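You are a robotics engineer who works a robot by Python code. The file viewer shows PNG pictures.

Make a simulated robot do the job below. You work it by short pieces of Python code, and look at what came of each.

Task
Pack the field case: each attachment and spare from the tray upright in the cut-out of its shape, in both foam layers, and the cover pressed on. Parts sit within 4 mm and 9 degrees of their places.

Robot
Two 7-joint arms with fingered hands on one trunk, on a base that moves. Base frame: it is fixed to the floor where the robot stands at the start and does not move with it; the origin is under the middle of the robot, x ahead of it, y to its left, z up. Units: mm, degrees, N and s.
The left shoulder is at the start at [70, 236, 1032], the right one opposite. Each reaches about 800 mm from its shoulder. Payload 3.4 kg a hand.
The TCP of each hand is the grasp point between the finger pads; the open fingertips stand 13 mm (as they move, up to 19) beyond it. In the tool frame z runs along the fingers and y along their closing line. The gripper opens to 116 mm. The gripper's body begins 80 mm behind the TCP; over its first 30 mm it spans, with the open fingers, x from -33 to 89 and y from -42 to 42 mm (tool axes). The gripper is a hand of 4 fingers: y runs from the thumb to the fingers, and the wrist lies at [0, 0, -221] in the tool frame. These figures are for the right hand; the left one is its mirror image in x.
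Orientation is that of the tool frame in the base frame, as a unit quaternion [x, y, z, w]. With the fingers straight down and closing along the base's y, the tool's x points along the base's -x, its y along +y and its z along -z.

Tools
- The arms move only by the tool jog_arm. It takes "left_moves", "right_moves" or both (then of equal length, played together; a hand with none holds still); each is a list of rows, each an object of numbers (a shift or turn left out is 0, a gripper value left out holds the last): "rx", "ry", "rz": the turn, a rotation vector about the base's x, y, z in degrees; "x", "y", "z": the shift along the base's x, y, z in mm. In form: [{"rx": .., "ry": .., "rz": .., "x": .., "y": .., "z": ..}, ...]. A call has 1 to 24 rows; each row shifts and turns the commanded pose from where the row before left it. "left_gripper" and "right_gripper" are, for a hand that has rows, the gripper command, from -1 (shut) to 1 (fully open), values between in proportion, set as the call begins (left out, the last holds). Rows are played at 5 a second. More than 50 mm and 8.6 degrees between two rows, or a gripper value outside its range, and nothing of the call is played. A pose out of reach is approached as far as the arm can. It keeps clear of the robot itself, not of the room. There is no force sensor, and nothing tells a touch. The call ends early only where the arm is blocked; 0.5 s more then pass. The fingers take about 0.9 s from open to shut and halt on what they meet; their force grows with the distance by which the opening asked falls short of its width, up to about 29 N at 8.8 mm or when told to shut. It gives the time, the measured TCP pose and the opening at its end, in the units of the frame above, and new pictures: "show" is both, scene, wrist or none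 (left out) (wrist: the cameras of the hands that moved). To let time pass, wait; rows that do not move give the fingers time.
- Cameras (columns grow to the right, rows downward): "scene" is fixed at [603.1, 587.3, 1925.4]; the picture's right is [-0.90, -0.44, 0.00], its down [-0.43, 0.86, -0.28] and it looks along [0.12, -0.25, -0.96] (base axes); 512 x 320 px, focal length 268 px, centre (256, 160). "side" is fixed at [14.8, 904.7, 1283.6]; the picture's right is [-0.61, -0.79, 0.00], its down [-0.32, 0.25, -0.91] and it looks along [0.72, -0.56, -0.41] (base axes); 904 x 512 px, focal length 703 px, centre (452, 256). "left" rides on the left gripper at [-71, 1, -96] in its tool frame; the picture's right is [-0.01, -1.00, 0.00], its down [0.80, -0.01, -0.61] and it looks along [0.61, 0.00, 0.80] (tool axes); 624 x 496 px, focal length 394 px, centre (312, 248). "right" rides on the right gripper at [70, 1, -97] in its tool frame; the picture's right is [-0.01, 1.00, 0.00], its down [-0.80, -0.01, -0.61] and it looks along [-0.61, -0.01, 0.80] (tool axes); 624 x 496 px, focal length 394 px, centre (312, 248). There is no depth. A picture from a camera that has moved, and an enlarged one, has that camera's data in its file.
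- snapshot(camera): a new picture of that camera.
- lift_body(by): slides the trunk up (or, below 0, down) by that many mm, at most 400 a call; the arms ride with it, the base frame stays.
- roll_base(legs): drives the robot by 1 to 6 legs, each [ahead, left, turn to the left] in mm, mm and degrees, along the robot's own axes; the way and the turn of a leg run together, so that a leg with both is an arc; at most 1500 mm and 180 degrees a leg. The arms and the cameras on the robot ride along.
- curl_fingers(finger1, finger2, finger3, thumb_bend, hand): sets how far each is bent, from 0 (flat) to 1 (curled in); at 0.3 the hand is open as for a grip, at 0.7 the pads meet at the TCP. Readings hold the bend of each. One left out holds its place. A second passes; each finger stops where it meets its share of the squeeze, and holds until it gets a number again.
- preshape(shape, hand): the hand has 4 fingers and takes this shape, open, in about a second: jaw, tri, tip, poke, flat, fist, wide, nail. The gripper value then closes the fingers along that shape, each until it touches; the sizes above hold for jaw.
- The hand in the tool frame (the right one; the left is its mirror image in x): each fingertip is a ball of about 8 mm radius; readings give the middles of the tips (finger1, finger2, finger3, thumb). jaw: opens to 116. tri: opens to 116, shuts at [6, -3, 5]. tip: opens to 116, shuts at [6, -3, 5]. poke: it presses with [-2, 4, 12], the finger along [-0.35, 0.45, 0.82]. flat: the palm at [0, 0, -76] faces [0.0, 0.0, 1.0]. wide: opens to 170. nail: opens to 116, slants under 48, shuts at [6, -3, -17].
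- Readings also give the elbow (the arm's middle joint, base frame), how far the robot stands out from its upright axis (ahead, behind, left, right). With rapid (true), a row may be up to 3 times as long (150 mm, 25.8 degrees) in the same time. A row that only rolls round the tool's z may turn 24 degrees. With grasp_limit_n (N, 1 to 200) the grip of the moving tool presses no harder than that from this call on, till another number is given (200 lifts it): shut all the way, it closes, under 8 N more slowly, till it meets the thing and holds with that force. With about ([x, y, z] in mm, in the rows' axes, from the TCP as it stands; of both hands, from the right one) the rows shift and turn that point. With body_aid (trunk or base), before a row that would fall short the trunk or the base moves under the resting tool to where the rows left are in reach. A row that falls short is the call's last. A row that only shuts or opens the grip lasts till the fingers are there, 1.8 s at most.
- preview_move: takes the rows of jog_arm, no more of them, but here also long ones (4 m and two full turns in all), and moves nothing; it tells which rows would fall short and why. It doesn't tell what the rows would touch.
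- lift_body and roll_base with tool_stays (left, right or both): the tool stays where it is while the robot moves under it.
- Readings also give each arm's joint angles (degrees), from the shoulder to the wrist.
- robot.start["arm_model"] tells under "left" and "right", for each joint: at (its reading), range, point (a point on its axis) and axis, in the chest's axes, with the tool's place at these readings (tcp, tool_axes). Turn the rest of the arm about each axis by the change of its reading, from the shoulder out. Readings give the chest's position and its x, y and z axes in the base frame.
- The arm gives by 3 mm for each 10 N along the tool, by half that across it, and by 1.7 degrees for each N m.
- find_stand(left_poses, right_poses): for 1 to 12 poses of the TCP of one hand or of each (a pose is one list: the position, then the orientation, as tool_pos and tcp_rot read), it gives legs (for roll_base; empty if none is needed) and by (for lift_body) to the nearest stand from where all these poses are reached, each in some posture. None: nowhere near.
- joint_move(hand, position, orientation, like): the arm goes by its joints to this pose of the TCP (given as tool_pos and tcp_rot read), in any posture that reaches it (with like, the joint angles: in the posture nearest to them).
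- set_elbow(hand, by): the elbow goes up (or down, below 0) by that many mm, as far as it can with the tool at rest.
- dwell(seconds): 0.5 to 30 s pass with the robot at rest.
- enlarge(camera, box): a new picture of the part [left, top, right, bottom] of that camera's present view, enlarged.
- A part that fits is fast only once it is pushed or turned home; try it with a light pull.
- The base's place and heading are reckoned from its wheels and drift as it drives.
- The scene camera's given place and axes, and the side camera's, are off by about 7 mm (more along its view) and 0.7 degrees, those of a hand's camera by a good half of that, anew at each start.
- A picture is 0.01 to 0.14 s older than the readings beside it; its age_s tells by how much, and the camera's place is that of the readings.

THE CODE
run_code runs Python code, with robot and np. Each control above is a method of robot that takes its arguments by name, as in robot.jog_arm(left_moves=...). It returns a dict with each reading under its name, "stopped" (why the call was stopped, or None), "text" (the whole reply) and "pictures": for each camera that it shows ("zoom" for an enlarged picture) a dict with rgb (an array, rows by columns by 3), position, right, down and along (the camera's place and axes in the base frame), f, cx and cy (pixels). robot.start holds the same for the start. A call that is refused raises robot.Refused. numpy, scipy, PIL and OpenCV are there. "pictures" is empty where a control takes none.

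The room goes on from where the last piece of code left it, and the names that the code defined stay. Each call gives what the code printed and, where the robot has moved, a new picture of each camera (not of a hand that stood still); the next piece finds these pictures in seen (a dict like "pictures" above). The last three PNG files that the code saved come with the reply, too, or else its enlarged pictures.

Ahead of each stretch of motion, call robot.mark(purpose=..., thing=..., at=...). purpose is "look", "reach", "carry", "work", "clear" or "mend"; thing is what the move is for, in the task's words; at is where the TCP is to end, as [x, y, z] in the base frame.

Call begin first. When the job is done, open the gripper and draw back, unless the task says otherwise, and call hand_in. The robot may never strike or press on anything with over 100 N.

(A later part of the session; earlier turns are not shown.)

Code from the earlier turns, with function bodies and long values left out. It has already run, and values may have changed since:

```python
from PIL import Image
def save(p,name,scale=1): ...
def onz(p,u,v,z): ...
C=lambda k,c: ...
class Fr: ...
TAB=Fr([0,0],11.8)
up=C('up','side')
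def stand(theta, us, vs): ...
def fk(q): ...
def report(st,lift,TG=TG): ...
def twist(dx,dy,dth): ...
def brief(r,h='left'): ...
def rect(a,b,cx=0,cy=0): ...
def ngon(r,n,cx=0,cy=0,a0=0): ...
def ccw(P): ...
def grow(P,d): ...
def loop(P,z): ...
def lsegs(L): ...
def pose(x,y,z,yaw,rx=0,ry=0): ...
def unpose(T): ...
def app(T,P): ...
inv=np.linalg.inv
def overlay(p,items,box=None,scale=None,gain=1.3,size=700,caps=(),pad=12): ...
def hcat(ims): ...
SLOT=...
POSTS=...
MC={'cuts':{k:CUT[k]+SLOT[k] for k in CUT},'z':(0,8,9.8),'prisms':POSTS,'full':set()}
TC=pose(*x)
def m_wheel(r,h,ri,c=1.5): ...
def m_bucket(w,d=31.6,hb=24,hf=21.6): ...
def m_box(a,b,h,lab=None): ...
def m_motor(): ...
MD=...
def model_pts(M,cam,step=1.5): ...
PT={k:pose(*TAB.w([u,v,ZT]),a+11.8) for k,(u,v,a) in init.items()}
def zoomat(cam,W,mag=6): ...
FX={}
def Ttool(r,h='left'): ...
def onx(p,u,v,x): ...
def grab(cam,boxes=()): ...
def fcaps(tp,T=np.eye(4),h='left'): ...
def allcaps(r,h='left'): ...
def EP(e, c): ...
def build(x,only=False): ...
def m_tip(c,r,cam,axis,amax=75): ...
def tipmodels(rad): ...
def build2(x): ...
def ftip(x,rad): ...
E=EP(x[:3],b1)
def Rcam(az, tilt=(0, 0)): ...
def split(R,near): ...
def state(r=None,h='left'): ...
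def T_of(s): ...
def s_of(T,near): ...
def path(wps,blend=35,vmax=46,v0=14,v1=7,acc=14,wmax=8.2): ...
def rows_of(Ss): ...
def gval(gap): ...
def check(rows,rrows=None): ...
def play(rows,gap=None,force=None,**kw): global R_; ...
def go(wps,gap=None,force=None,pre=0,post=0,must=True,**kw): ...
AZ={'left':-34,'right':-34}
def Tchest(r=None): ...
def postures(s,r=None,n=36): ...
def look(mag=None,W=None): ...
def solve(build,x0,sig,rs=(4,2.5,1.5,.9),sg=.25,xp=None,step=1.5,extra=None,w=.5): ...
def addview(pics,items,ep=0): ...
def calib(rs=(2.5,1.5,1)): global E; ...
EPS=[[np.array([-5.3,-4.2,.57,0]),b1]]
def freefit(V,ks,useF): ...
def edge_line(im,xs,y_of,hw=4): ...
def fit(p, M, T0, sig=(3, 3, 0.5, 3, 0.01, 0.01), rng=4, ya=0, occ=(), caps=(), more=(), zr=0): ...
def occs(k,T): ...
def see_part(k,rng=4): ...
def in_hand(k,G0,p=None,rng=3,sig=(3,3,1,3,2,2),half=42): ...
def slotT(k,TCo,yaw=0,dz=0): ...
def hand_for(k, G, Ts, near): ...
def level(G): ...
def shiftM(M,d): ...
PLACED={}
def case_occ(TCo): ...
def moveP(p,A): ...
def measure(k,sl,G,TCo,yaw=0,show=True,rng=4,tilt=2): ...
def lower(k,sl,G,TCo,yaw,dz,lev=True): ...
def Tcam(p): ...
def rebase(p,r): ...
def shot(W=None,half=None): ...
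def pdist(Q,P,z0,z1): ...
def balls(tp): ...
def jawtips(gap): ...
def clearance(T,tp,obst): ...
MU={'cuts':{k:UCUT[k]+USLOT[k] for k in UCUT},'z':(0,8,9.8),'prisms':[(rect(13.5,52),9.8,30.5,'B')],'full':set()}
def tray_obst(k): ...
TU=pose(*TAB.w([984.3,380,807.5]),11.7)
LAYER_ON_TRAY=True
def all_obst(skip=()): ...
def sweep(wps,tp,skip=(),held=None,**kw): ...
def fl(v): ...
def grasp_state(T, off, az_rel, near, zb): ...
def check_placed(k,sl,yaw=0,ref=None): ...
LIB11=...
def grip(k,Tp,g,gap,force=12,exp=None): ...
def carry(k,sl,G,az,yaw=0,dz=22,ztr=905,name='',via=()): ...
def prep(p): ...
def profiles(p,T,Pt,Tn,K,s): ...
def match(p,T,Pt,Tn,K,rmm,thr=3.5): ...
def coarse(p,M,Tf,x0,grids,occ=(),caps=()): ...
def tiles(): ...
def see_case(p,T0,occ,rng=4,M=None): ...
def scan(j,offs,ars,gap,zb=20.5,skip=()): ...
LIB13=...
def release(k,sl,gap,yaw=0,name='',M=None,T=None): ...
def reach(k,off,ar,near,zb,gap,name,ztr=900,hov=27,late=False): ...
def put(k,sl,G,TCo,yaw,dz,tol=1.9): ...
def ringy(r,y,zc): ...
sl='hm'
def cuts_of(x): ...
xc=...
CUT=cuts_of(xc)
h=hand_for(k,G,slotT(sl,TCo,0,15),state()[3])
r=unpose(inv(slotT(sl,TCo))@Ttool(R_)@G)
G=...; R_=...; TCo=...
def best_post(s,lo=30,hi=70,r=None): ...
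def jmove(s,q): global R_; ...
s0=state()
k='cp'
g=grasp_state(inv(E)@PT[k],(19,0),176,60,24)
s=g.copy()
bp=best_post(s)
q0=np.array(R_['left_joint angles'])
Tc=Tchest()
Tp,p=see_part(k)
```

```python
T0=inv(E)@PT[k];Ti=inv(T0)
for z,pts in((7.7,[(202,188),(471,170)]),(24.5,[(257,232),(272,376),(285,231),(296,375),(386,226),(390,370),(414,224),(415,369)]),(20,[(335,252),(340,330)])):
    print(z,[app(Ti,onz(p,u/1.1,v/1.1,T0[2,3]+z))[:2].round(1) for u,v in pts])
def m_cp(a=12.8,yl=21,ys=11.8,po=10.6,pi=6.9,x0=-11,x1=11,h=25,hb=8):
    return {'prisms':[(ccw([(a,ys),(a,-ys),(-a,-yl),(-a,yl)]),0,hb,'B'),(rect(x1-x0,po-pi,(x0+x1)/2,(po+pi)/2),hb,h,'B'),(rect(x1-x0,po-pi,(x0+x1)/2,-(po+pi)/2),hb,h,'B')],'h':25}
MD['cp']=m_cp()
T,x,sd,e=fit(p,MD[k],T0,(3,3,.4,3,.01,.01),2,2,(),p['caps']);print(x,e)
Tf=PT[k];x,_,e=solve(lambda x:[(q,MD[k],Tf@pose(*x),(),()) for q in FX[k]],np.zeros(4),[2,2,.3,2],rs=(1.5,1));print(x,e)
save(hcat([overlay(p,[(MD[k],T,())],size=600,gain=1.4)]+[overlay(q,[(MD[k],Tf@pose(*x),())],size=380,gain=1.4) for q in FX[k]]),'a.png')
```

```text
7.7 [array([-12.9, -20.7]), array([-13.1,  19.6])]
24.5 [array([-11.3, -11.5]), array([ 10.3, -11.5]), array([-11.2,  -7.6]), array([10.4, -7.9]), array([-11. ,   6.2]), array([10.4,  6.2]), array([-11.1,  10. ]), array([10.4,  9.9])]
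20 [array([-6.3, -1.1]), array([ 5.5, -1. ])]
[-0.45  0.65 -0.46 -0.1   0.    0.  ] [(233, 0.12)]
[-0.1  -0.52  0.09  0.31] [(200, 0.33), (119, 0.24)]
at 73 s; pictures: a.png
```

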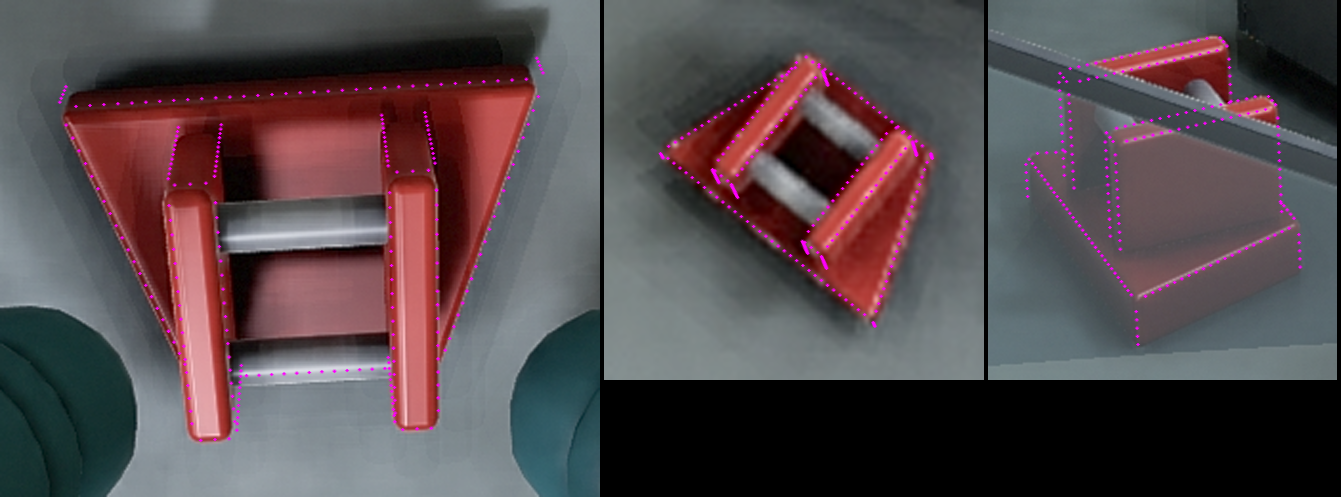

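```python
MD['cp']=m_cp(12.6,20.6,11.8,10.7,6.9,-10.7,10.7,24.8,7.8);MD['cp']['prisms'][0]=MD['cp']['prisms'][0][:3]+('',)
MD['cp']['segs']=[((x,-6.5,20),(x,6.5,20)) for x in(-8,-3.8,3.8,8)]
Tp,x,sd,e=fit(p,MD[k],T@pose(.6,0,0,0),(1,1,.4,1,.01,.01),.5,0,(),p['caps']);print(x,e)
off=19*np.array([np.cos(np.radians(-4)),np.sin(np.radians(-4))])
G=grip(k,Tp,grasp_state(Tp,off,176,60,24),11,exp=(11,23))
sl='cp';G,TCo=carry(k,sl,G,189,0,name='quick coupler to its cut-out',ztr=900)
```

```text
[-0.09 -0.05 -0.6   0.16 -0.    0.  ] [(308, 0.11)]
  rows 4 err [ 0.2  0.1  1.2  0.2 -0.   0.3] gap 27.5 q [ -44   44   58   71 -120   83  -36] elbz 1100 chest 1240
  grip gap 16.0 [[-18.9, 17.3, 4.7], [19.2, 10.3, 3.0], [19.3, -11.7, 3.1], [-19.2, -14.8, 3.2]]
in hand cp shift [-1.55  0.17  1.39 -1.52 -0.93 -0.23] sd [0.11 0.12 0.34 0.24 0.29 0.31] [(247, 0.11)] origin in tool [-19.47   1.42  23.8 ]
  sweep {'case': 11.7, 'sB': 20.2, 'in_hm': 26.9, 'cover': 33.6}
  rows 20 err [ 1.5 -2.5 -0.1 -0.3 -0.   0.2] gap 14.4 q [  -3   47   -8  116 -133  100  157] elbz 1046 chest 1238
in hand cp shift [ 0.2   0.1   0.42 -0.71  1.6  -0.62] sd [0.13 0.14 0.37 0.25 0.39 0.42] [(260, 0.15)] origin in tool [-19.41   1.51  23.38]
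case shift [ 0.08 -1.09 -0.88 -0.03 -0.27 -0.43] [(264, 0.17), (22, 0.16), (136, 0.12), (71, 0.07)]
part in slot: hand cam [ 1.37 -1.71 23.4  -0.98  1.82 -0.34] with side [ 1.34 -1.72 23.52 -1.14  1.73  0.55] [(261, 0.14), (184, 0.16)]
at 80 s; pictures: scene, left, side, a.png
```

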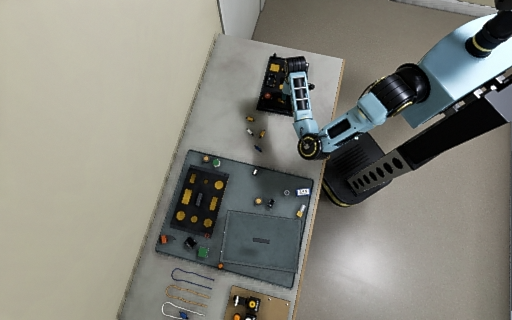

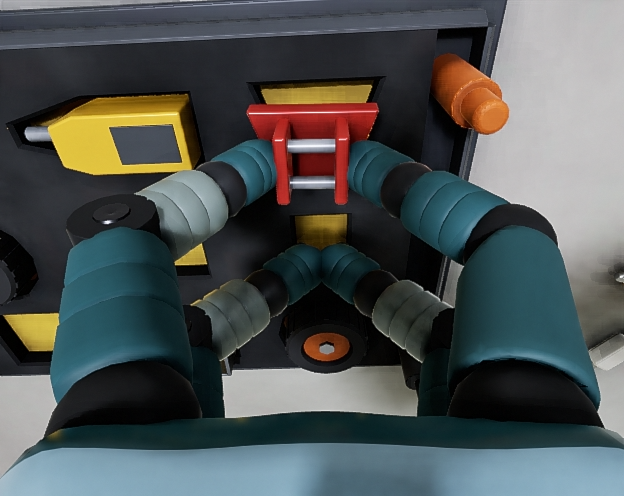

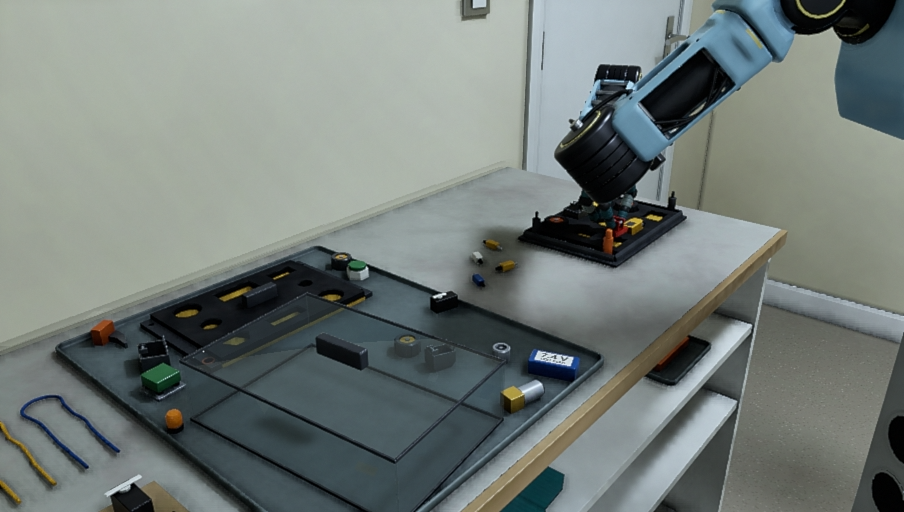

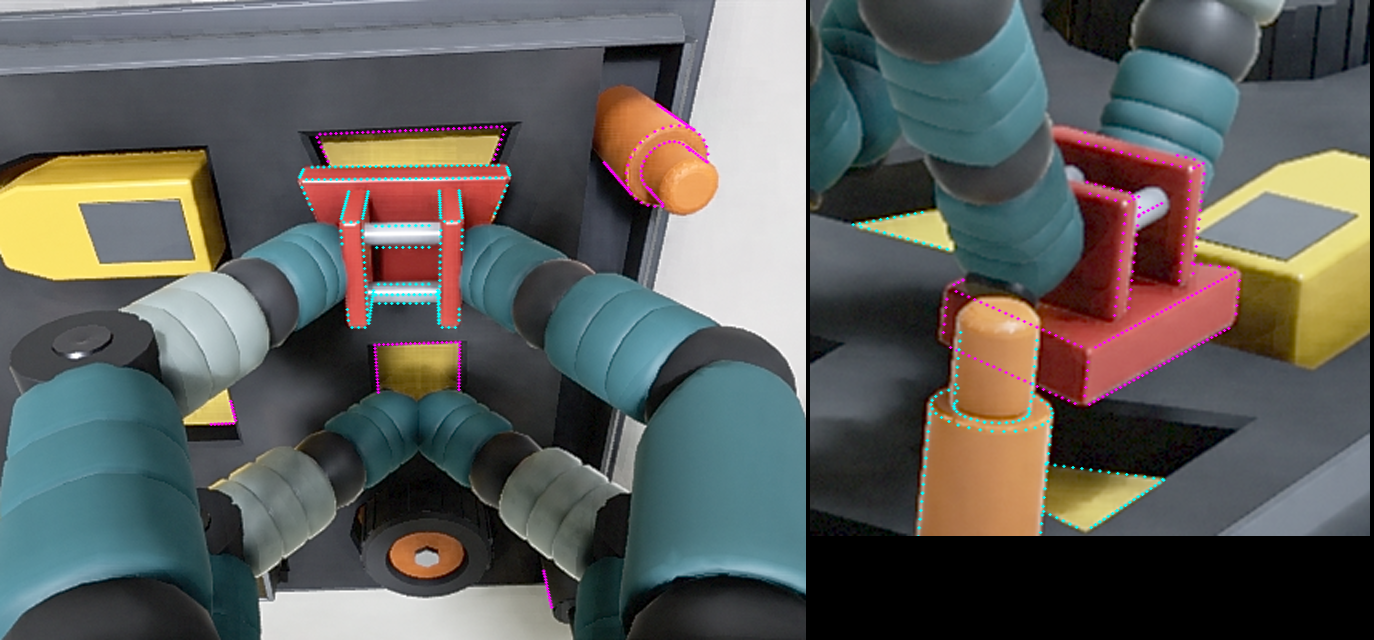

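```python
def level(G,zc=3):
    T=T_of([0,0,0,0,0,0])@G;c=app(T,[0,0,zc]);T2=pose(0,0,0,unpose(T)[3]);T2[:3,3]=c-[0,0,zc];return inv(T_of([0,0,0,0,0,0]))@T2
h=hand_for(k,level(G),slotT(sl,TCo,0,2),state()[3]);ob={'posts':({'prisms':POSTS},TCo),**{j:(MD[j],TCo@T) for j,T in PLACED.items()}}
c1_=clearance(T_of(h),R_['left_fingertips'],ob);print(c1_,clearance(T_of(h),jawtips(27),ob))
if min(c1_.values())>1: G,TCo=put(k,sl,G,TCo,0,2)
```

```text
{'posts': 5.0, 'hm': 15.7, 'wB': 47.5} {'posts': 2.5, 'hm': 13.1, 'wB': 49.8}
  rows 5 err [-2.   1.5 -0.2 -0.1  0.1 -0. ] gap 14.1 q [  -5   46   -8  114 -136   96  157] elbz 1045 chest 1238
in hand cp shift [ 0.15  0.09 -0.12  0.26 -0.74 -1.48] sd [0.13 0.15 0.37 0.25 0.4  0.37] [(258, 0.13)] origin in tool [-19.28   1.46  23.38]
case shift [-1.08  1.22 -0.99  0.61  0.15  0.31] [(119, 0.1), (0, None), (94, 0.1), (0, None)]
part in slot: hand cam [-0.69  0.83  2.62 -0.46  0.18 -1.67] with side [-0.43  0.96  1.67 -0.33  0.37 -0.96] [(257, 0.11), (122, 0.14)]
at 81 s; pictures: scene, left, side, a.png
```

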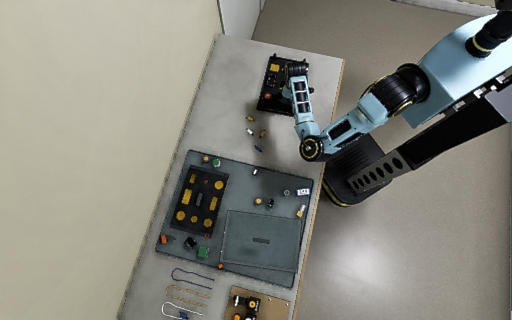

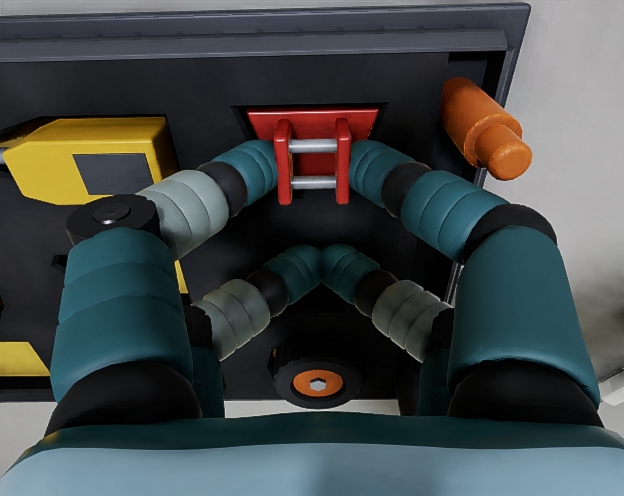

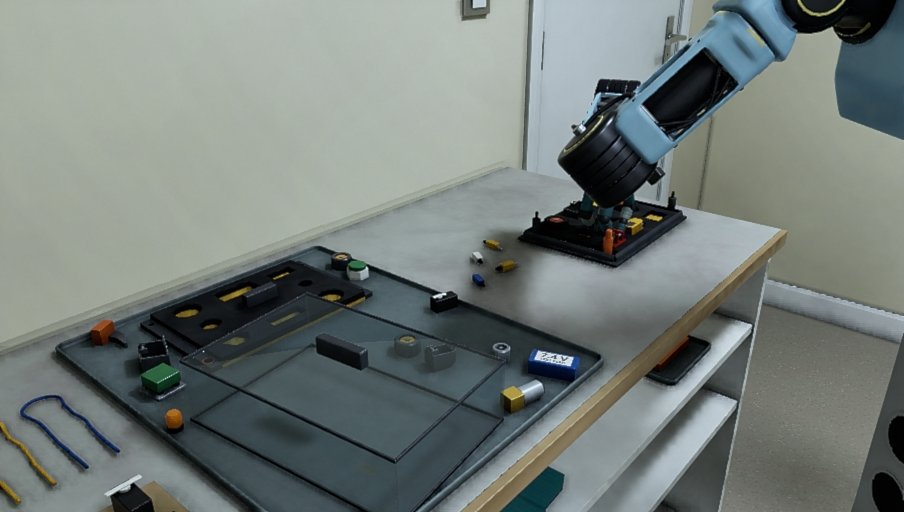

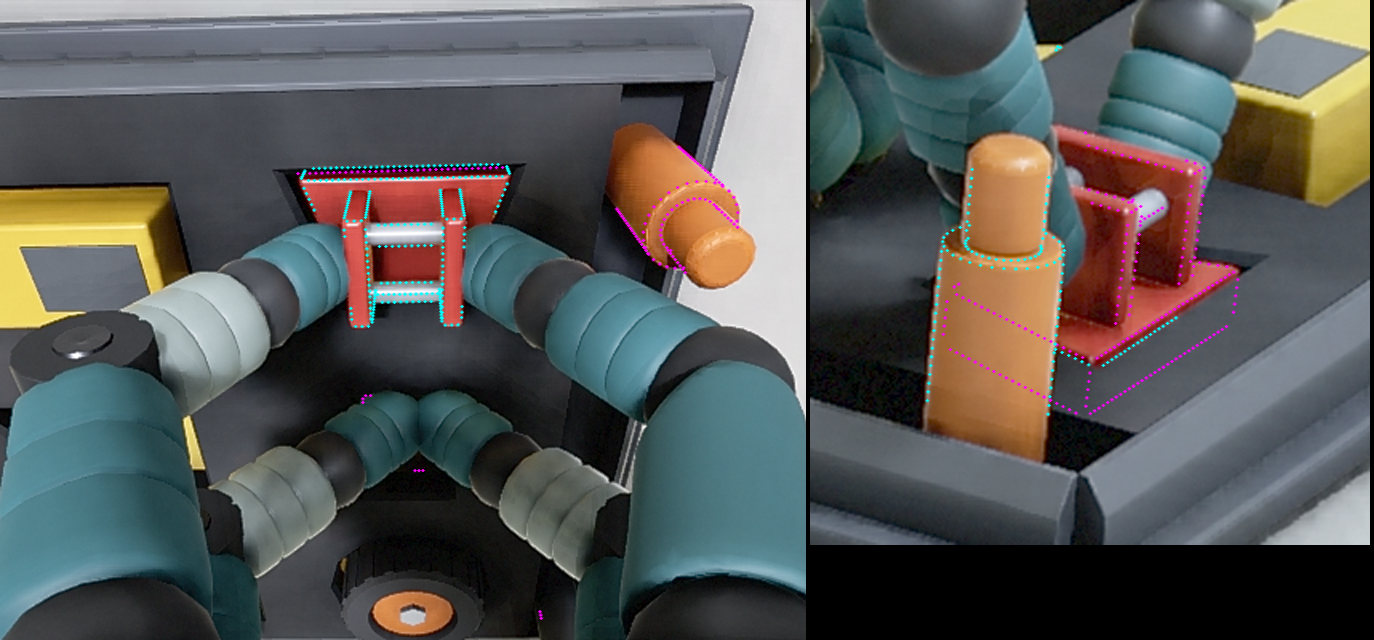

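```python
WALL=lsegs(loop(rect(174.8,273),10.3))+[((-85,y,9.8),(85,y,9.8)) for y in(120,-120)]
def case_segs(M,base):
    M['segs']=list(base)+[s for j,P in M['cuts'].items() if j not in M['full'] for s in lsegs(loop(grow(P,1.0),9.8))]
case_segs(MC,WALL)
pf=shot();T=Ttool(R_)@G;oc=[(MD[k],T)]+case_occ(TCo);T2=see_case(pf,TCo,oc,1.5);print(unpose(inv(slotT(sl,T2))@T))
im=overlay(pf,[(MC,T2,oc)],caps=pf['caps'],box=[0,0,624,430],scale=1.4,gain=1.6)
release(k,sl,28,0,name='quick coupler in its cut-out');case_segs(MC,WALL)
k='nb';g=grasp_state(PT[k],(17,0),180,60,21.5);print(clearance(T_of(g),jawtips(28),tray_obst(k)))
Tp=reach(k,(17,0),180,80,21.5,28,'narrow bucket')
save(hcat([np.array(Image.open('a.png')),im]),'a.png')
```

```text
case shift [-0.35 -0.53  1.24 -0.5   0.04 -0.21] [(435, 0.08), (102, 0.06), (207, 0.11), (43, 0.04)]
[ 0.03  1.23  0.49  0.18  0.38 -0.75]
{'sB': 5.0, 'idl': 15.1, 'cover': 20.9}
  sweep {'in_cp': 0.4, 'in_hm': 13.2, 'nb': 16.2, 'sB': 20.5}
  rows 19 err [ 1.7 -0.4  0.1  0.4 -0.1  0.1] gap 26.8 q [ -52   21   72   97 -125   92  -29] elbz 1081 chest 1239
part nb shift [ 0.37  0.42 -0.17  0.33] [(103, 0.13)]
  in tool [-0.77  1.26 48.72] turn -0.09011208508127311
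at 86 s; pictures: scene, left, side, a.png
```

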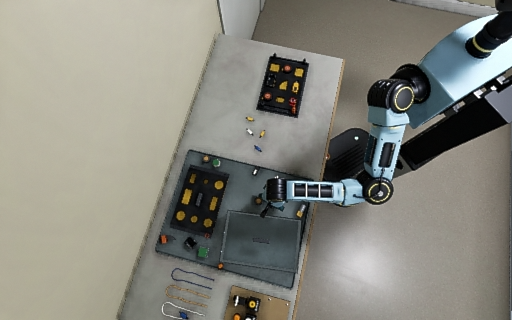

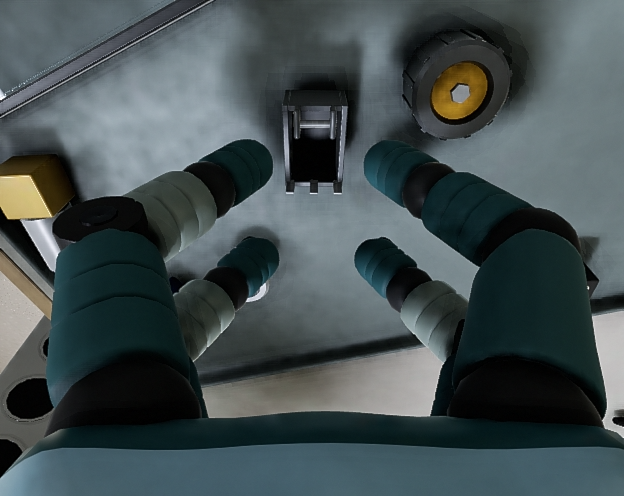

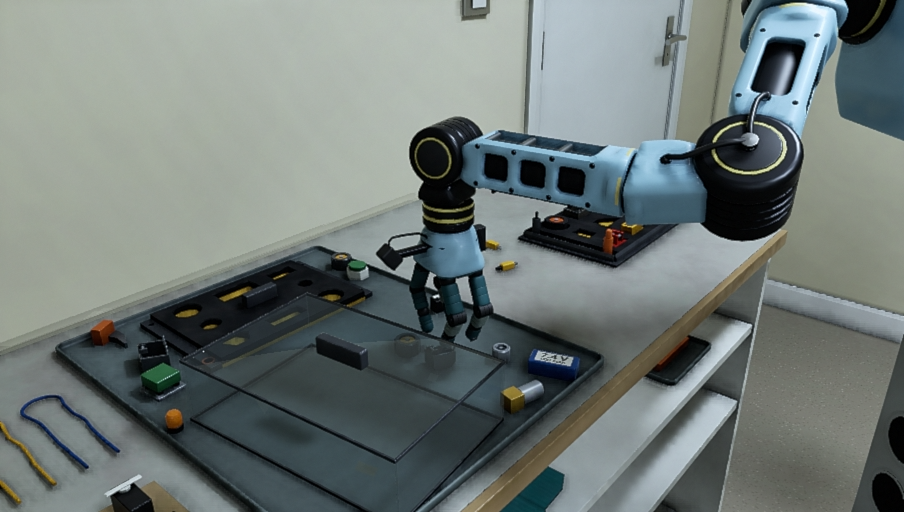

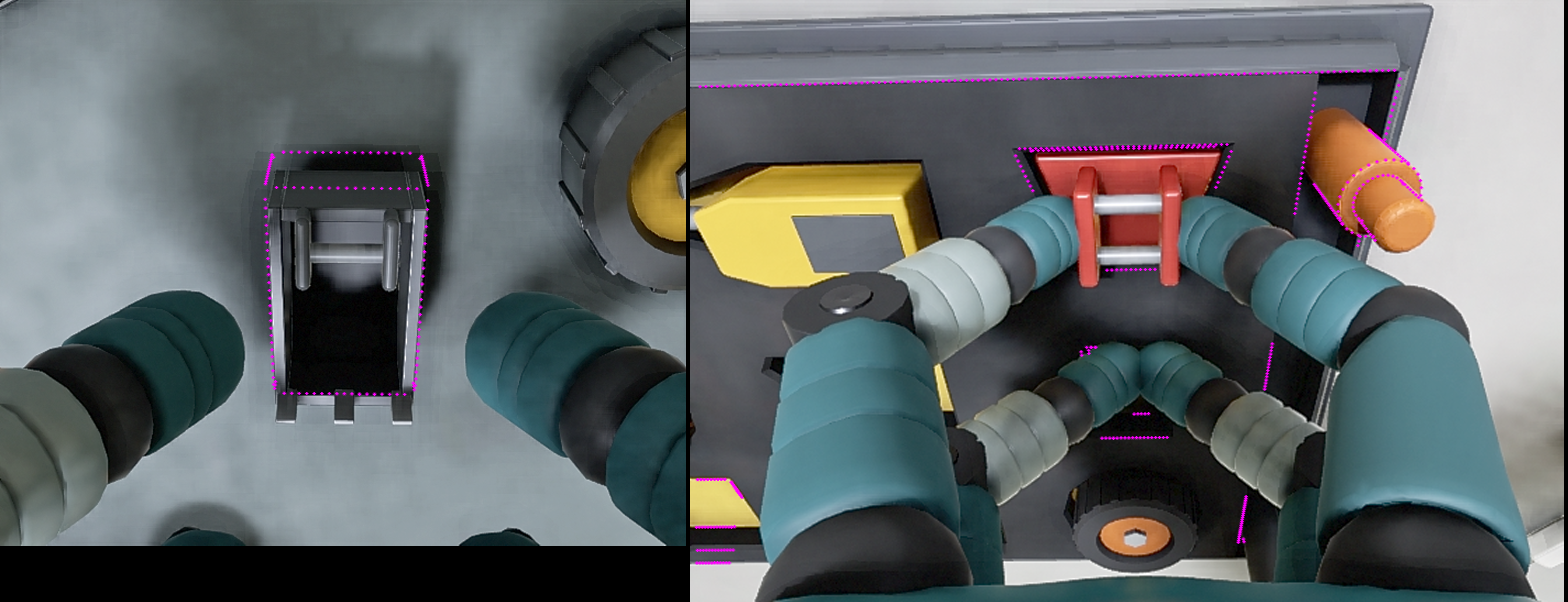

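```python
p=shot((inv(E)@PT[k])[:3,3]+[0,0,12],42);T1=Tp@pose(2.3,0,0,0);Ti=inv(T1)
for z,pts in((24,[(268,208),(427,208),(282,222)]),(21.6,[(275,405),(413,405),(288,394),(402,394)]),(26,[(297,215),(297,290),(310,290),(384,290),(397,290)]),(24,[(345,243),(345,262)])):
    print(z,[app(Ti,onz(p,u/1.1,v/1.1,T1[2,3]+z))[:2].round(1) for u,v in pts])
def m_bucket2(w):
    M=m_bucket(w,32);a=16-1.8;b=w/2-1.8;M['segs']+=lsegs(np.array([(-a,b,23.9),(-a,-b,23.9),(a,-b,21.7),(a,b,21.7)]))
    for y in(-6.3,-4.7,4.7,6.3):M['segs'].append(((-15,y,26),(-6,y,26)))
    return M
for j,w in(('nb',21.8),('mb',41.8)):MD[j]=m_bucket2(w)
Tp,x,sd,e=fit(p,MD[k],T1,(2,2,.4,2,.01,.01),1.5,1,(),p['caps']);print(x,e)
save(overlay(p,[(MD[k],Tp,())],size=600,gain=1.5,pad=30),'a.png')
```

```text
24 [array([-15.6, -10.7]), array([-15.8,  10.9]), array([-13.7,  -8.8])]
21.6 [array([ 15.8, -10.9]), array([15.5, 10.8]), array([13.8, -8.8]), array([13.6,  9. ])]
26 [array([-15.3,  -6.6]), array([-4.9, -6.9]), array([-4.9, -5. ]), array([-5. ,  5.4]), array([-5. ,  7.2])]
24 [array([-10.9,  -0.2]), array([-8.2, -0.1])]
[-0.05 -0.49 -0.53 -0.36  0.   -0.  ] [(218, 0.1)]
at 86 s; pictures: a.png
```

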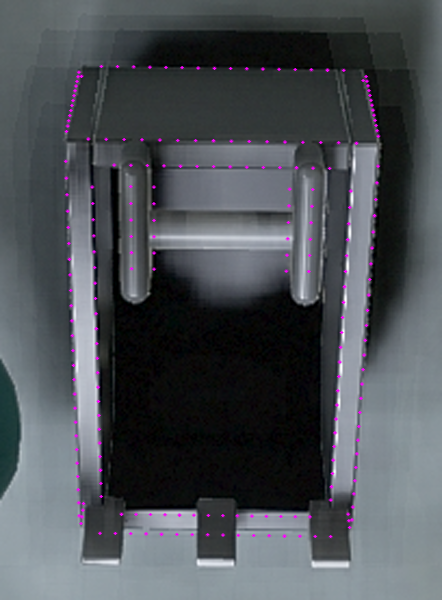

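```python
def m_bucket2(w):
    M=m_bucket(w,31.8);a=15.9-1.9;b=w/2-1.9;M['segs']+=lsegs(np.array([(-a,b,23.9),(-a,-b,23.9),(a,-b,21.7),(a,b,21.7)]))
    for y in(-7,-5.2,5.2,7):M['segs'].append(((-15,y,26),(-6,y,26)))
    return M
for j,w in(('nb',21.8),('mb',41.8)):MD[j]=m_bucket2(w)
G=grip(k,Tp,grasp_state(Tp,(17,0),180,80,21.3),11,exp=(11,23))
sl='nb';G,TCo=carry(k,sl,G,13,180,name='narrow bucket to its cut-out',ztr=905,dz=26)
h=hand_for(k,level(G),slotT(sl,TCo,180,2),state()[3]);ob={'posts':({'prisms':POSTS},TCo),**{j:(MD[j],TCo@T) for j,T in PLACED.items()}}
print(clearance(T_of(h),R_['left_fingertips'],ob),clearance(T_of(h),jawtips(28),ob))
```

```text
rows 5 err [-2.3  0.8  1.  -0.   0.   0.3] gap 26.8 q [ -51   20   68   95 -126   88  -30] elbz 1073 chest 1239
  grip gap 16.0 [[-18.8, 16.9, 4.0], [19.0, 4.9, 0.8], [18.4, -5.4, 1.0], [-19.1, -15.4, 3.8]]
in hand nb shift [-2.55  1.85  1.33  0.11  0.13 -0.31] sd [0.14 0.18 0.29 0.25 0.31 0.37] [(182, 0.08)] origin in tool [-18.7    0.17  20.92]
  sweep {'sB': 11.4, 'in_cp': 15.2, 'case': 15.7, 'idl': 17.6}
  rows 16 err [ 1.6 -1.3  0.3 -0.5 -0.1  0.1] gap 15.6 q [   4   58  -17  112 -124   91  -18] elbz 1090 chest 1240
in hand nb shift [ 0.37  0.02  0.58 -0.23  0.06 -0.32] sd [0.2  0.2  0.31 0.24 0.54 0.37] [(183, 0.09)] origin in tool [-19.05   0.15  20.34]
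case shift [-0.55 -0.97 -0.01 -0.02  0.07 -0.22] [(399, 0.26), (85, 0.06), (197, 0.21), (48, 0.06)]
part in slot: hand cam [-2.49  1.02 26.74 -0.68  0.13 -0.03] with side [-2.3   1.04 26.48 -0.43  0.02 -0.11] [(183, 0.09), (92, 0.22)]
{'cp': 1.2, 'posts': 19.1, 'hm': 21.7} {'cp': 6.4, 'hm': 11.6, 'posts': 18.7}
at 93 s; pictures: scene, left, side, a.png
```

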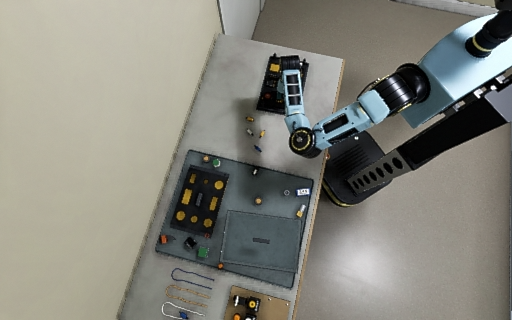

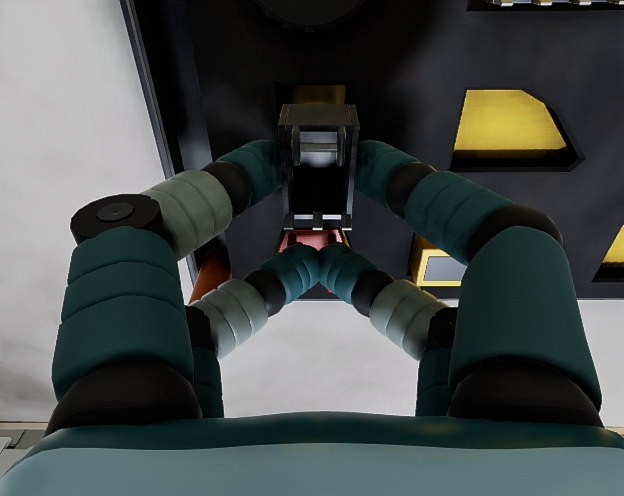

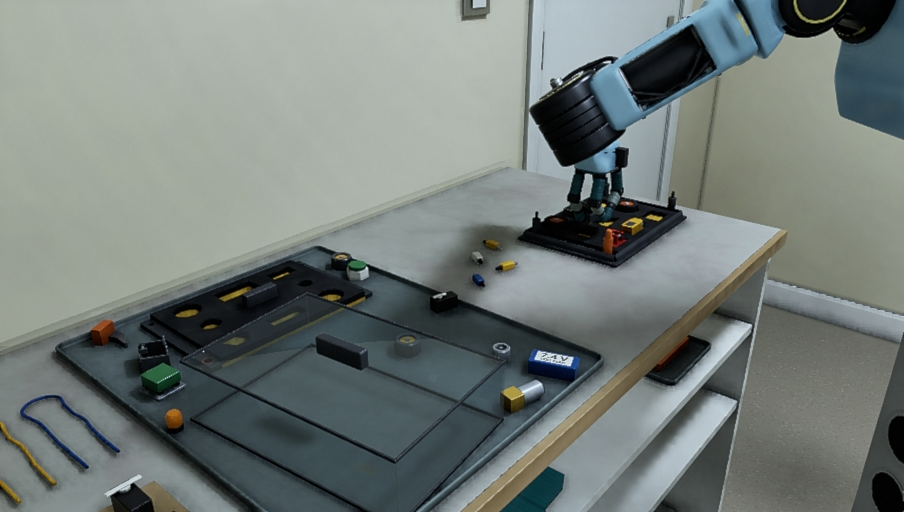

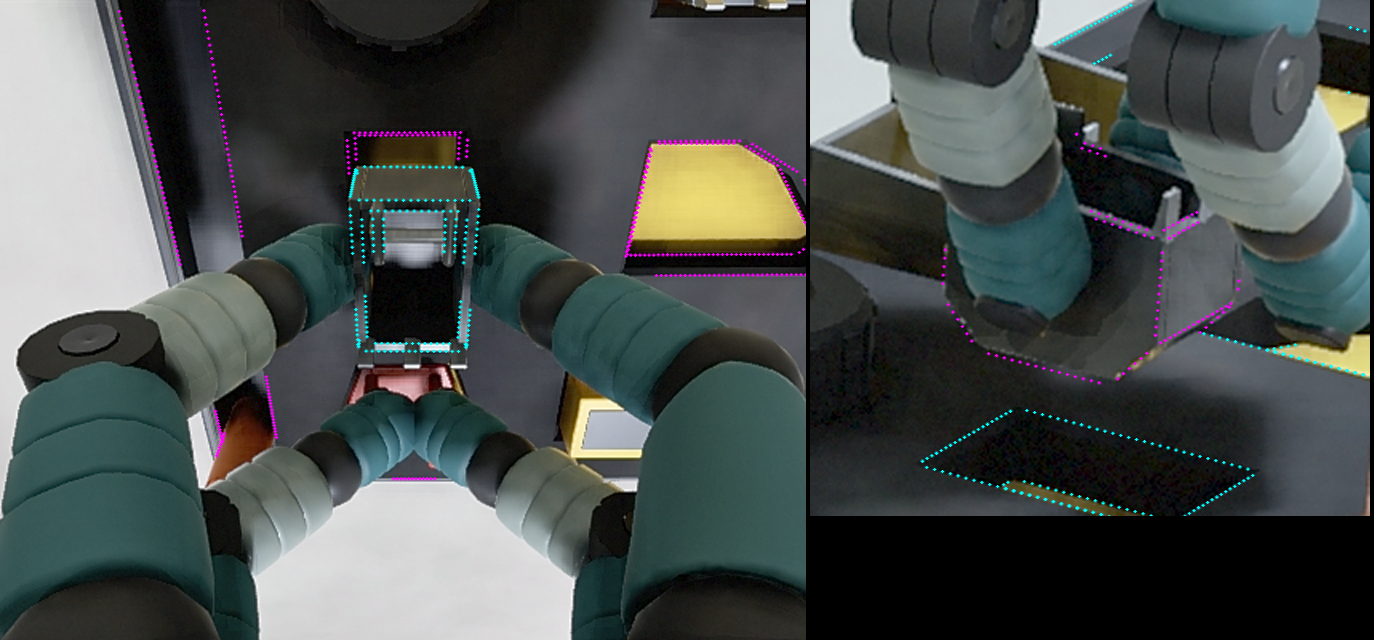

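```python
LIB14=r'''
LAST={'e':np.zeros(6)}
def go(wps,gap=None,force=None,pre=0,post=0,must=True,comp=0,**kw):
    wps=[np.r_[w,np.zeros(6-len(w))]+np.r_[comp*LAST['e'][:2],0,0,0,0] for w in wps]
    Ss=path([state()]+wps,**kw);rows=rows_of(Ss);t=check(rows)
    if t:
        print('PREVIEW:',t)
        if must: raise RuntimeError('not played')
    r=play([{'z':0}]*pre+rows+[{'z':0}]*post,gap,force);e=state()-Ss[-1];LAST['e']=e
    print('  rows',len(rows),'err',e.round(1),'gap',r['left_finger_gap'],'q',np.round(r['left_joint angles']).astype(int),'elbz',round(r['left_elbow'][2]),'chest',round(r['chest position'][2]));return r
def lower(k,sl,G,TCo,yaw,dz):
    s0=state();G=level(G);h=hand_for(k,G,slotT(sl,TCo,yaw,dz),s0[3]);rel=app(inv(slotT(sl,TCo)),(Ttool(R_)@G)[:3,3])
    up=min(rel[2]-dz,max(14.-dz,(rel[2]-dz)*.55));m=h.copy();m[2]+=up
    return go([m,h],blend=3,v0=5,acc=2,v1=3,vmax=7,wmax=4,comp=.45)
'''
open('lib14.py','w').write(LIB14);exec(LIB14);exec(LIB11.replace('vmax=10,wmax=5)','vmax=10,wmax=5,comp=.45)'));exec(LIB13.replace("print('  err',state()-Ss[-1],","LAST['e']=state()-Ss[-1];print('  err',LAST['e'],"))
LAST['e']=np.array([1.6,-1.3,.3,0,0,0])
G,TCo=put(k,sl,G,TCo,180,2.3)
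x,y,hd=R_['robot x, y, heading'];print('base TAB',TAB.l(app(E,[x,y,0])),hd+EPS[-1][0][2]-11.8)
FT={'cmp':(910.7,572.3),'mb':(969,550),'rip':(1075,563),'lay':(984,380),'bea':(830,602),'hex':(965,211),'sA':(1011,204),'sl_cmp':(830,-308),'sl_mb':(713,-310),'sl_rip':(771,-213)}
for th,us,vs,lift in ((45,465,420,130),(70,505,470,60),(45,465,130,130)):
    print(th,us,vs,lift);report(stand(th,us,vs),lift,FT)
```

```text
rows 5 err [-0.3  1.2  0.8  0.3 -0.4 -0.3] gap 15.8 q [   2   57  -19  110 -127   88  -17] elbz 1086 chest 1240
in hand nb shift [ 0.08  0.2   0.46 -0.15 -0.55  0.07] sd [0.3  0.22 0.35 0.23 0.57 0.5 ] [(168, 0.06)] origin in tool [-18.99   0.3   20.15]
case shift [ 0.98  1.55  0.38  0.   -0.03  0.28] [(262, 0.19), (72, 0.16), (110, 0.23), (44, 0.13)]
part in slot: hand cam [0.53 0.65 3.33 0.12 0.87 0.52] with side [0.61 0.62 3.18 0.08 0.79 0.5 ] [(166, 0.06), (71, 0.11)]
base TAB [ 234.17 -121.46   -1.74] -45.09368502170413
45 465 420 130
cmp 473 A -180..170(25) -180..170(17)  B -180..170(15) -180..170(14)
mb 523 A -150..110(22) -170..90(20)  B -180..170(6) -180..170(11)
rip 629 A - -  B - -
lay 523 A -140..120(22) -150..110(20)  B - 130..170(5)
bea 410 A -180..70(19) -180..70(15)  B -180..170(15) -180..170(13)
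hex 545 A -140..130(23) -140..130(23)  B - -
sA 590 A - -  B - -
sl_cmp 816 A - -  B - -
sl_mb 773 A - -  B - -
sl_rip 705 A - -  B - -
70 505 470 60
cmp 420 A -170..60(13) -160..-70(10)  B -180..170(16) 70..130(7)
mb 473 A -170..70(16) -170..-70(11)  B -180..170(18) -180..170(14)
rip 579 A - -  B - -
lay 490 A -180..170(19) -180..170(14)  B -180..170(12) 70..170(11)
bea 352 A -160..60(12) -160..-70(10)  B - -
hex 531 A -150..110(22) -160..110(17)  B 130..170(5) 110..160(6)
sA 574 A -140..130(23) -150..120(23)  B - -
sl_cmp 846 A - -  B - -
sl_mb 810 A - -  B - -
sl_rip 736 A - -  B - -
45 465 130 130
cmp 629 A - -  B - -
mb 658 A - -  B - -
rip 750 A - -  B - -
lay 578 A - -  B - -
bea 598 A - -  B - -
hex 509 A -150..110(22) -170..90(18)  B -180..170(6) -180..170(10)
sA 554 A -140..130(23) -150..110(22)  B - -180..170(6)
sl_cmp 573 A - -130..140(16)  B - -
sl_mb 507 A 30..130(11) 50..140(10)  B - -
sl_rip 462 A 30..130(11) 60..130(8)  B - -
at 94 s; pictures: scene, left, side, a.png
```

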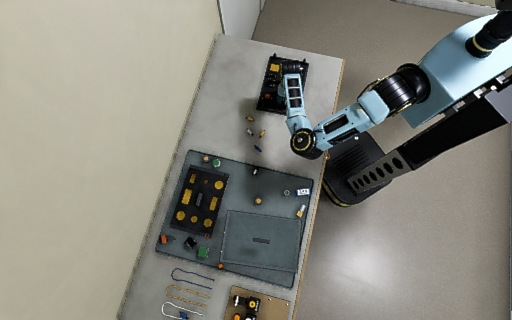

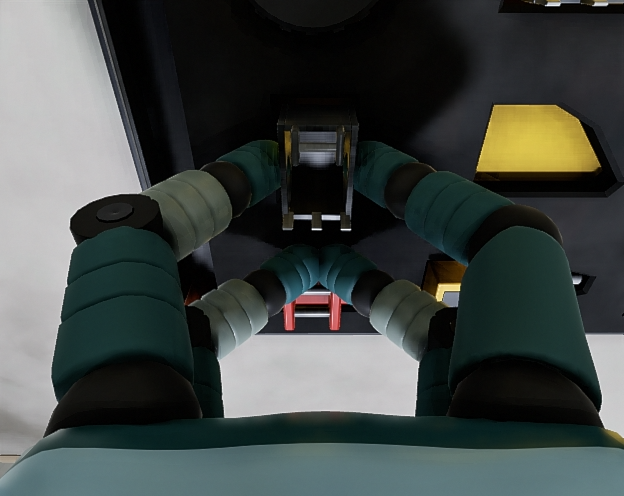

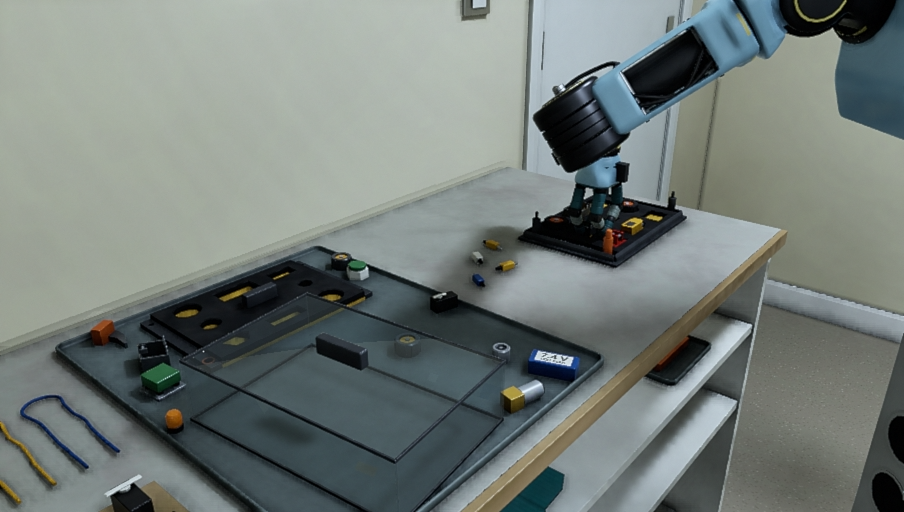

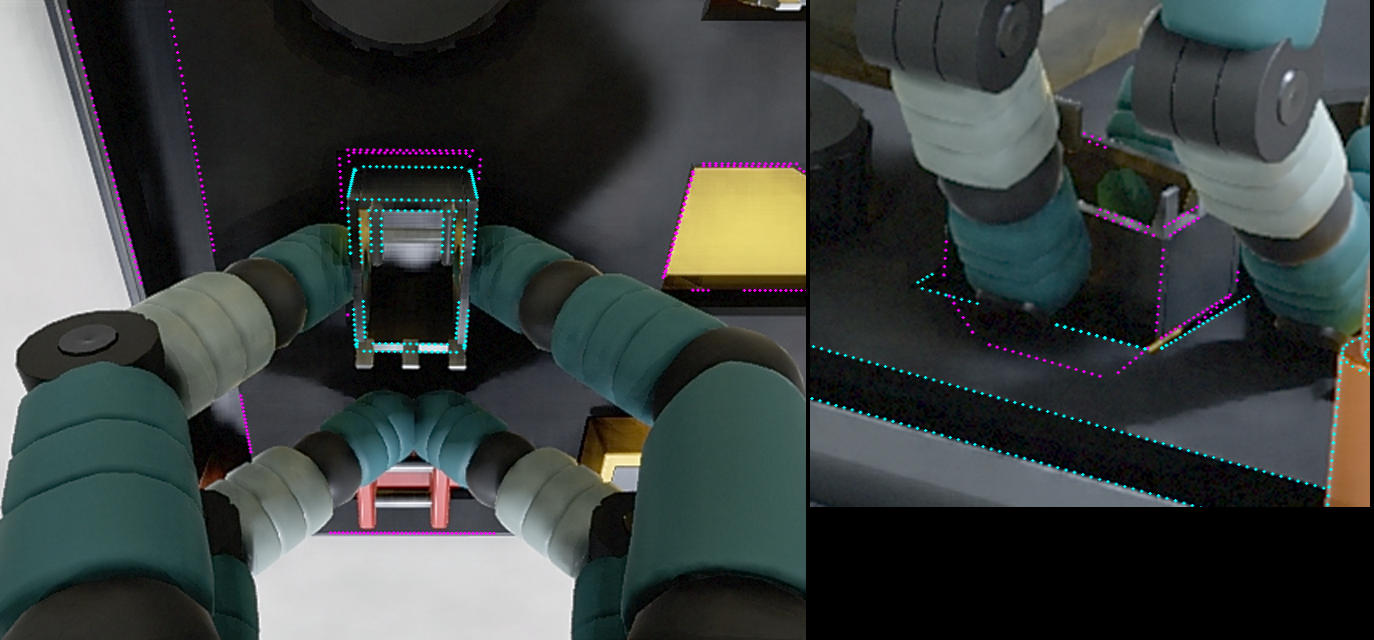

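```python
LIB15=r'''
def base_true():
    x,y,hd=R_['robot x, y, heading'];return app(E,[x,y,0]),hd+unpose(E)[3]
def base_report():
    b,hd=base_true();th=11.8-hd;t=np.radians(th);u,v=TAB.l(b)[:2];sh=TAB.l(Fr(b,hd).w([70,236,0]))
    print('  base u,v',round(u,1),round(v,1),'theta',round(th,1),'gap to shelves',round(533-u-(102*(abs(np.cos(t))+abs(np.sin(t)))+120),1),'shoulder',sh[:2].round())
def drive(us,vs,theta=None,k=.97):
    global R_
    b,hd=base_true();st=stand(11.8-hd if theta is None else theta,us,vs);l=Fr(b,hd).l(st.o)*k;leg=twist(l[0],l[1],st.a-hd);print('  leg',np.round(leg,1))
    R_=robot.roll_base(legs=[leg]);AZ['left']+=leg[2];state();print('  stopped',R_['stopped'],R_['clock']);LAST['e']=np.zeros(6);base_report()
def merge(items):
    o={'prisms':[],'segs':[]}
    for M,T in items:
        z=T[2,3];o['prisms']+=[(app(T,loop(P,0))[:,:2],a+z,b+z,f) for P,a,b,f in M.get('prisms',[])];o['segs']+=[tuple(app(T,[a,b])) for a,b in M.get('segs',[])]
        if 'cuts' in M: o['cuts']={j:app(T,loop(P,0))[:,:2] for j,P in M['cuts'].items() if j not in M['full']};o['z']=tuple(np.array(M['z'])+z)
    return o
def register(items,rng=14,occ=(),show=True,ya=1.2):
    global E
    p=shot();c=Ttool(R_)[:3,3].copy();c[2]=0;off=pose(*c,0);M=merge([(m,inv(off)@inv(E)@T) for m,T in items])
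    T,x,sd,e=fit(p,M,off,(10,10,1,1,.05,.05),rng,ya,occ,p['caps']);D=T@inv(off);u=unpose(D);D=pose(*u[:4]);D[:3,3]+=T[:3,3]-app(D,c);E=E@inv(D)
    print('  register',x[:4],'sd',sd[:4],e);base_report()
    im=overlay(p,[(M,T,occ)],caps=p['caps'],box=[0,0,624,430],scale=1.2,gain=1.4)
    if show:save(im,'r.png')
    return im
def tray_items(): return [(MD[j],PT[j]) for j in PT if 'hcyl' not in MD[j]]+([(MU,TU)] if LAYER_ON_TRAY else [])
'''
open('lib15.py','w').write(LIB15);exec(LIB15)
UW=[((-87,y,9.8),(87,y,9.8)) for y in(120,-120)]+[((x,-120,9.8),(x,120,9.8)) for x in(87.5,-87.5)]+[((-87,y,2.8),(87,y,2.8)) for y in(135.5,-135.5)]+[s for a in(70,-70) for b in(128,-128) for s in lsegs(loop(ngon(5.7 if(a,b)==(-70,128) else 3.8,12,a,b),2.8))]
case_segs(MU,UW)
e1=[C('e1','scene'),C('e2','scene'),up];x,sd_,e=solve(lambda x:[(q,MU,TU@pose(*x),(),()) for q in e1],np.zeros(4),[2,2,1,1],rs=(2,1.5,1));print(x,e);TU=TU@pose(*x)
ob=tray_obst('cmp');oc={'posts':({'prisms':POSTS},TC),**{j:(MD[j],TC@T) for j,T in PLACED.items()}}
for a in(45,-45):print(a,clearance(T_of(grasp_state(PT['cmp'],(0,0),a,60,22)),jawtips(22),ob),clearance(T_of(grasp_state(slotT('cmp',TC,0,2),(0,0),a,60,22)),jawtips(19),oc))
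release(k,sl,28,180,name='narrow bucket in its cut-out');case_segs(MC,WALL)
s0=state();go([[*s0[:2],905,s0[3]]],v0=16,acc=16,v1=14)
robot.mark(purpose='reach',thing='compactor plate',at=fl(app(inv(E),PT['cmp'][:3,3])+[0,0,22]))
drive(453,345);register(tray_items())
```

```text
[ 0.21 -0.15 -0.2   0.08] [(1187, 0.53), (1266, 0.56), (1307, 0.25)]
45 {'mb': 4.7, 'rim': 9.3, 'cover': 19.2} {'posts': -2.1, 'wA': 2.0, 'wb': 12.9}
-45 {'mb': 8.4, 'rim': 9.3, 'cover': 19.0} {'wA': 2.0, 'posts': 7.1, 'wb': 12.8}
  rows 4 err [-0.5 -0.1 -2.   0.2  0.3  0.2] gap 28.2 q [   6   60  -14  116 -120   98  -15] elbz 1100 chest 1239
  leg [-238.5  240.8    0. ]
  stopped None 99.7
  base u,v 232.3 227.0 theta 44.8 gap to shelves 36.5 shoulder [448. 345.]
  register [-3.38  7.66  0.82 -0.24] sd [0.59 0.64 0.15 0.03] [(635, 0.21)]
  base u,v 234.0 216.7 theta 44.6 gap to shelves 34.7 shoulder [450. 336.]
at 100 s; pictures: scene, right, left, side, r.png
```

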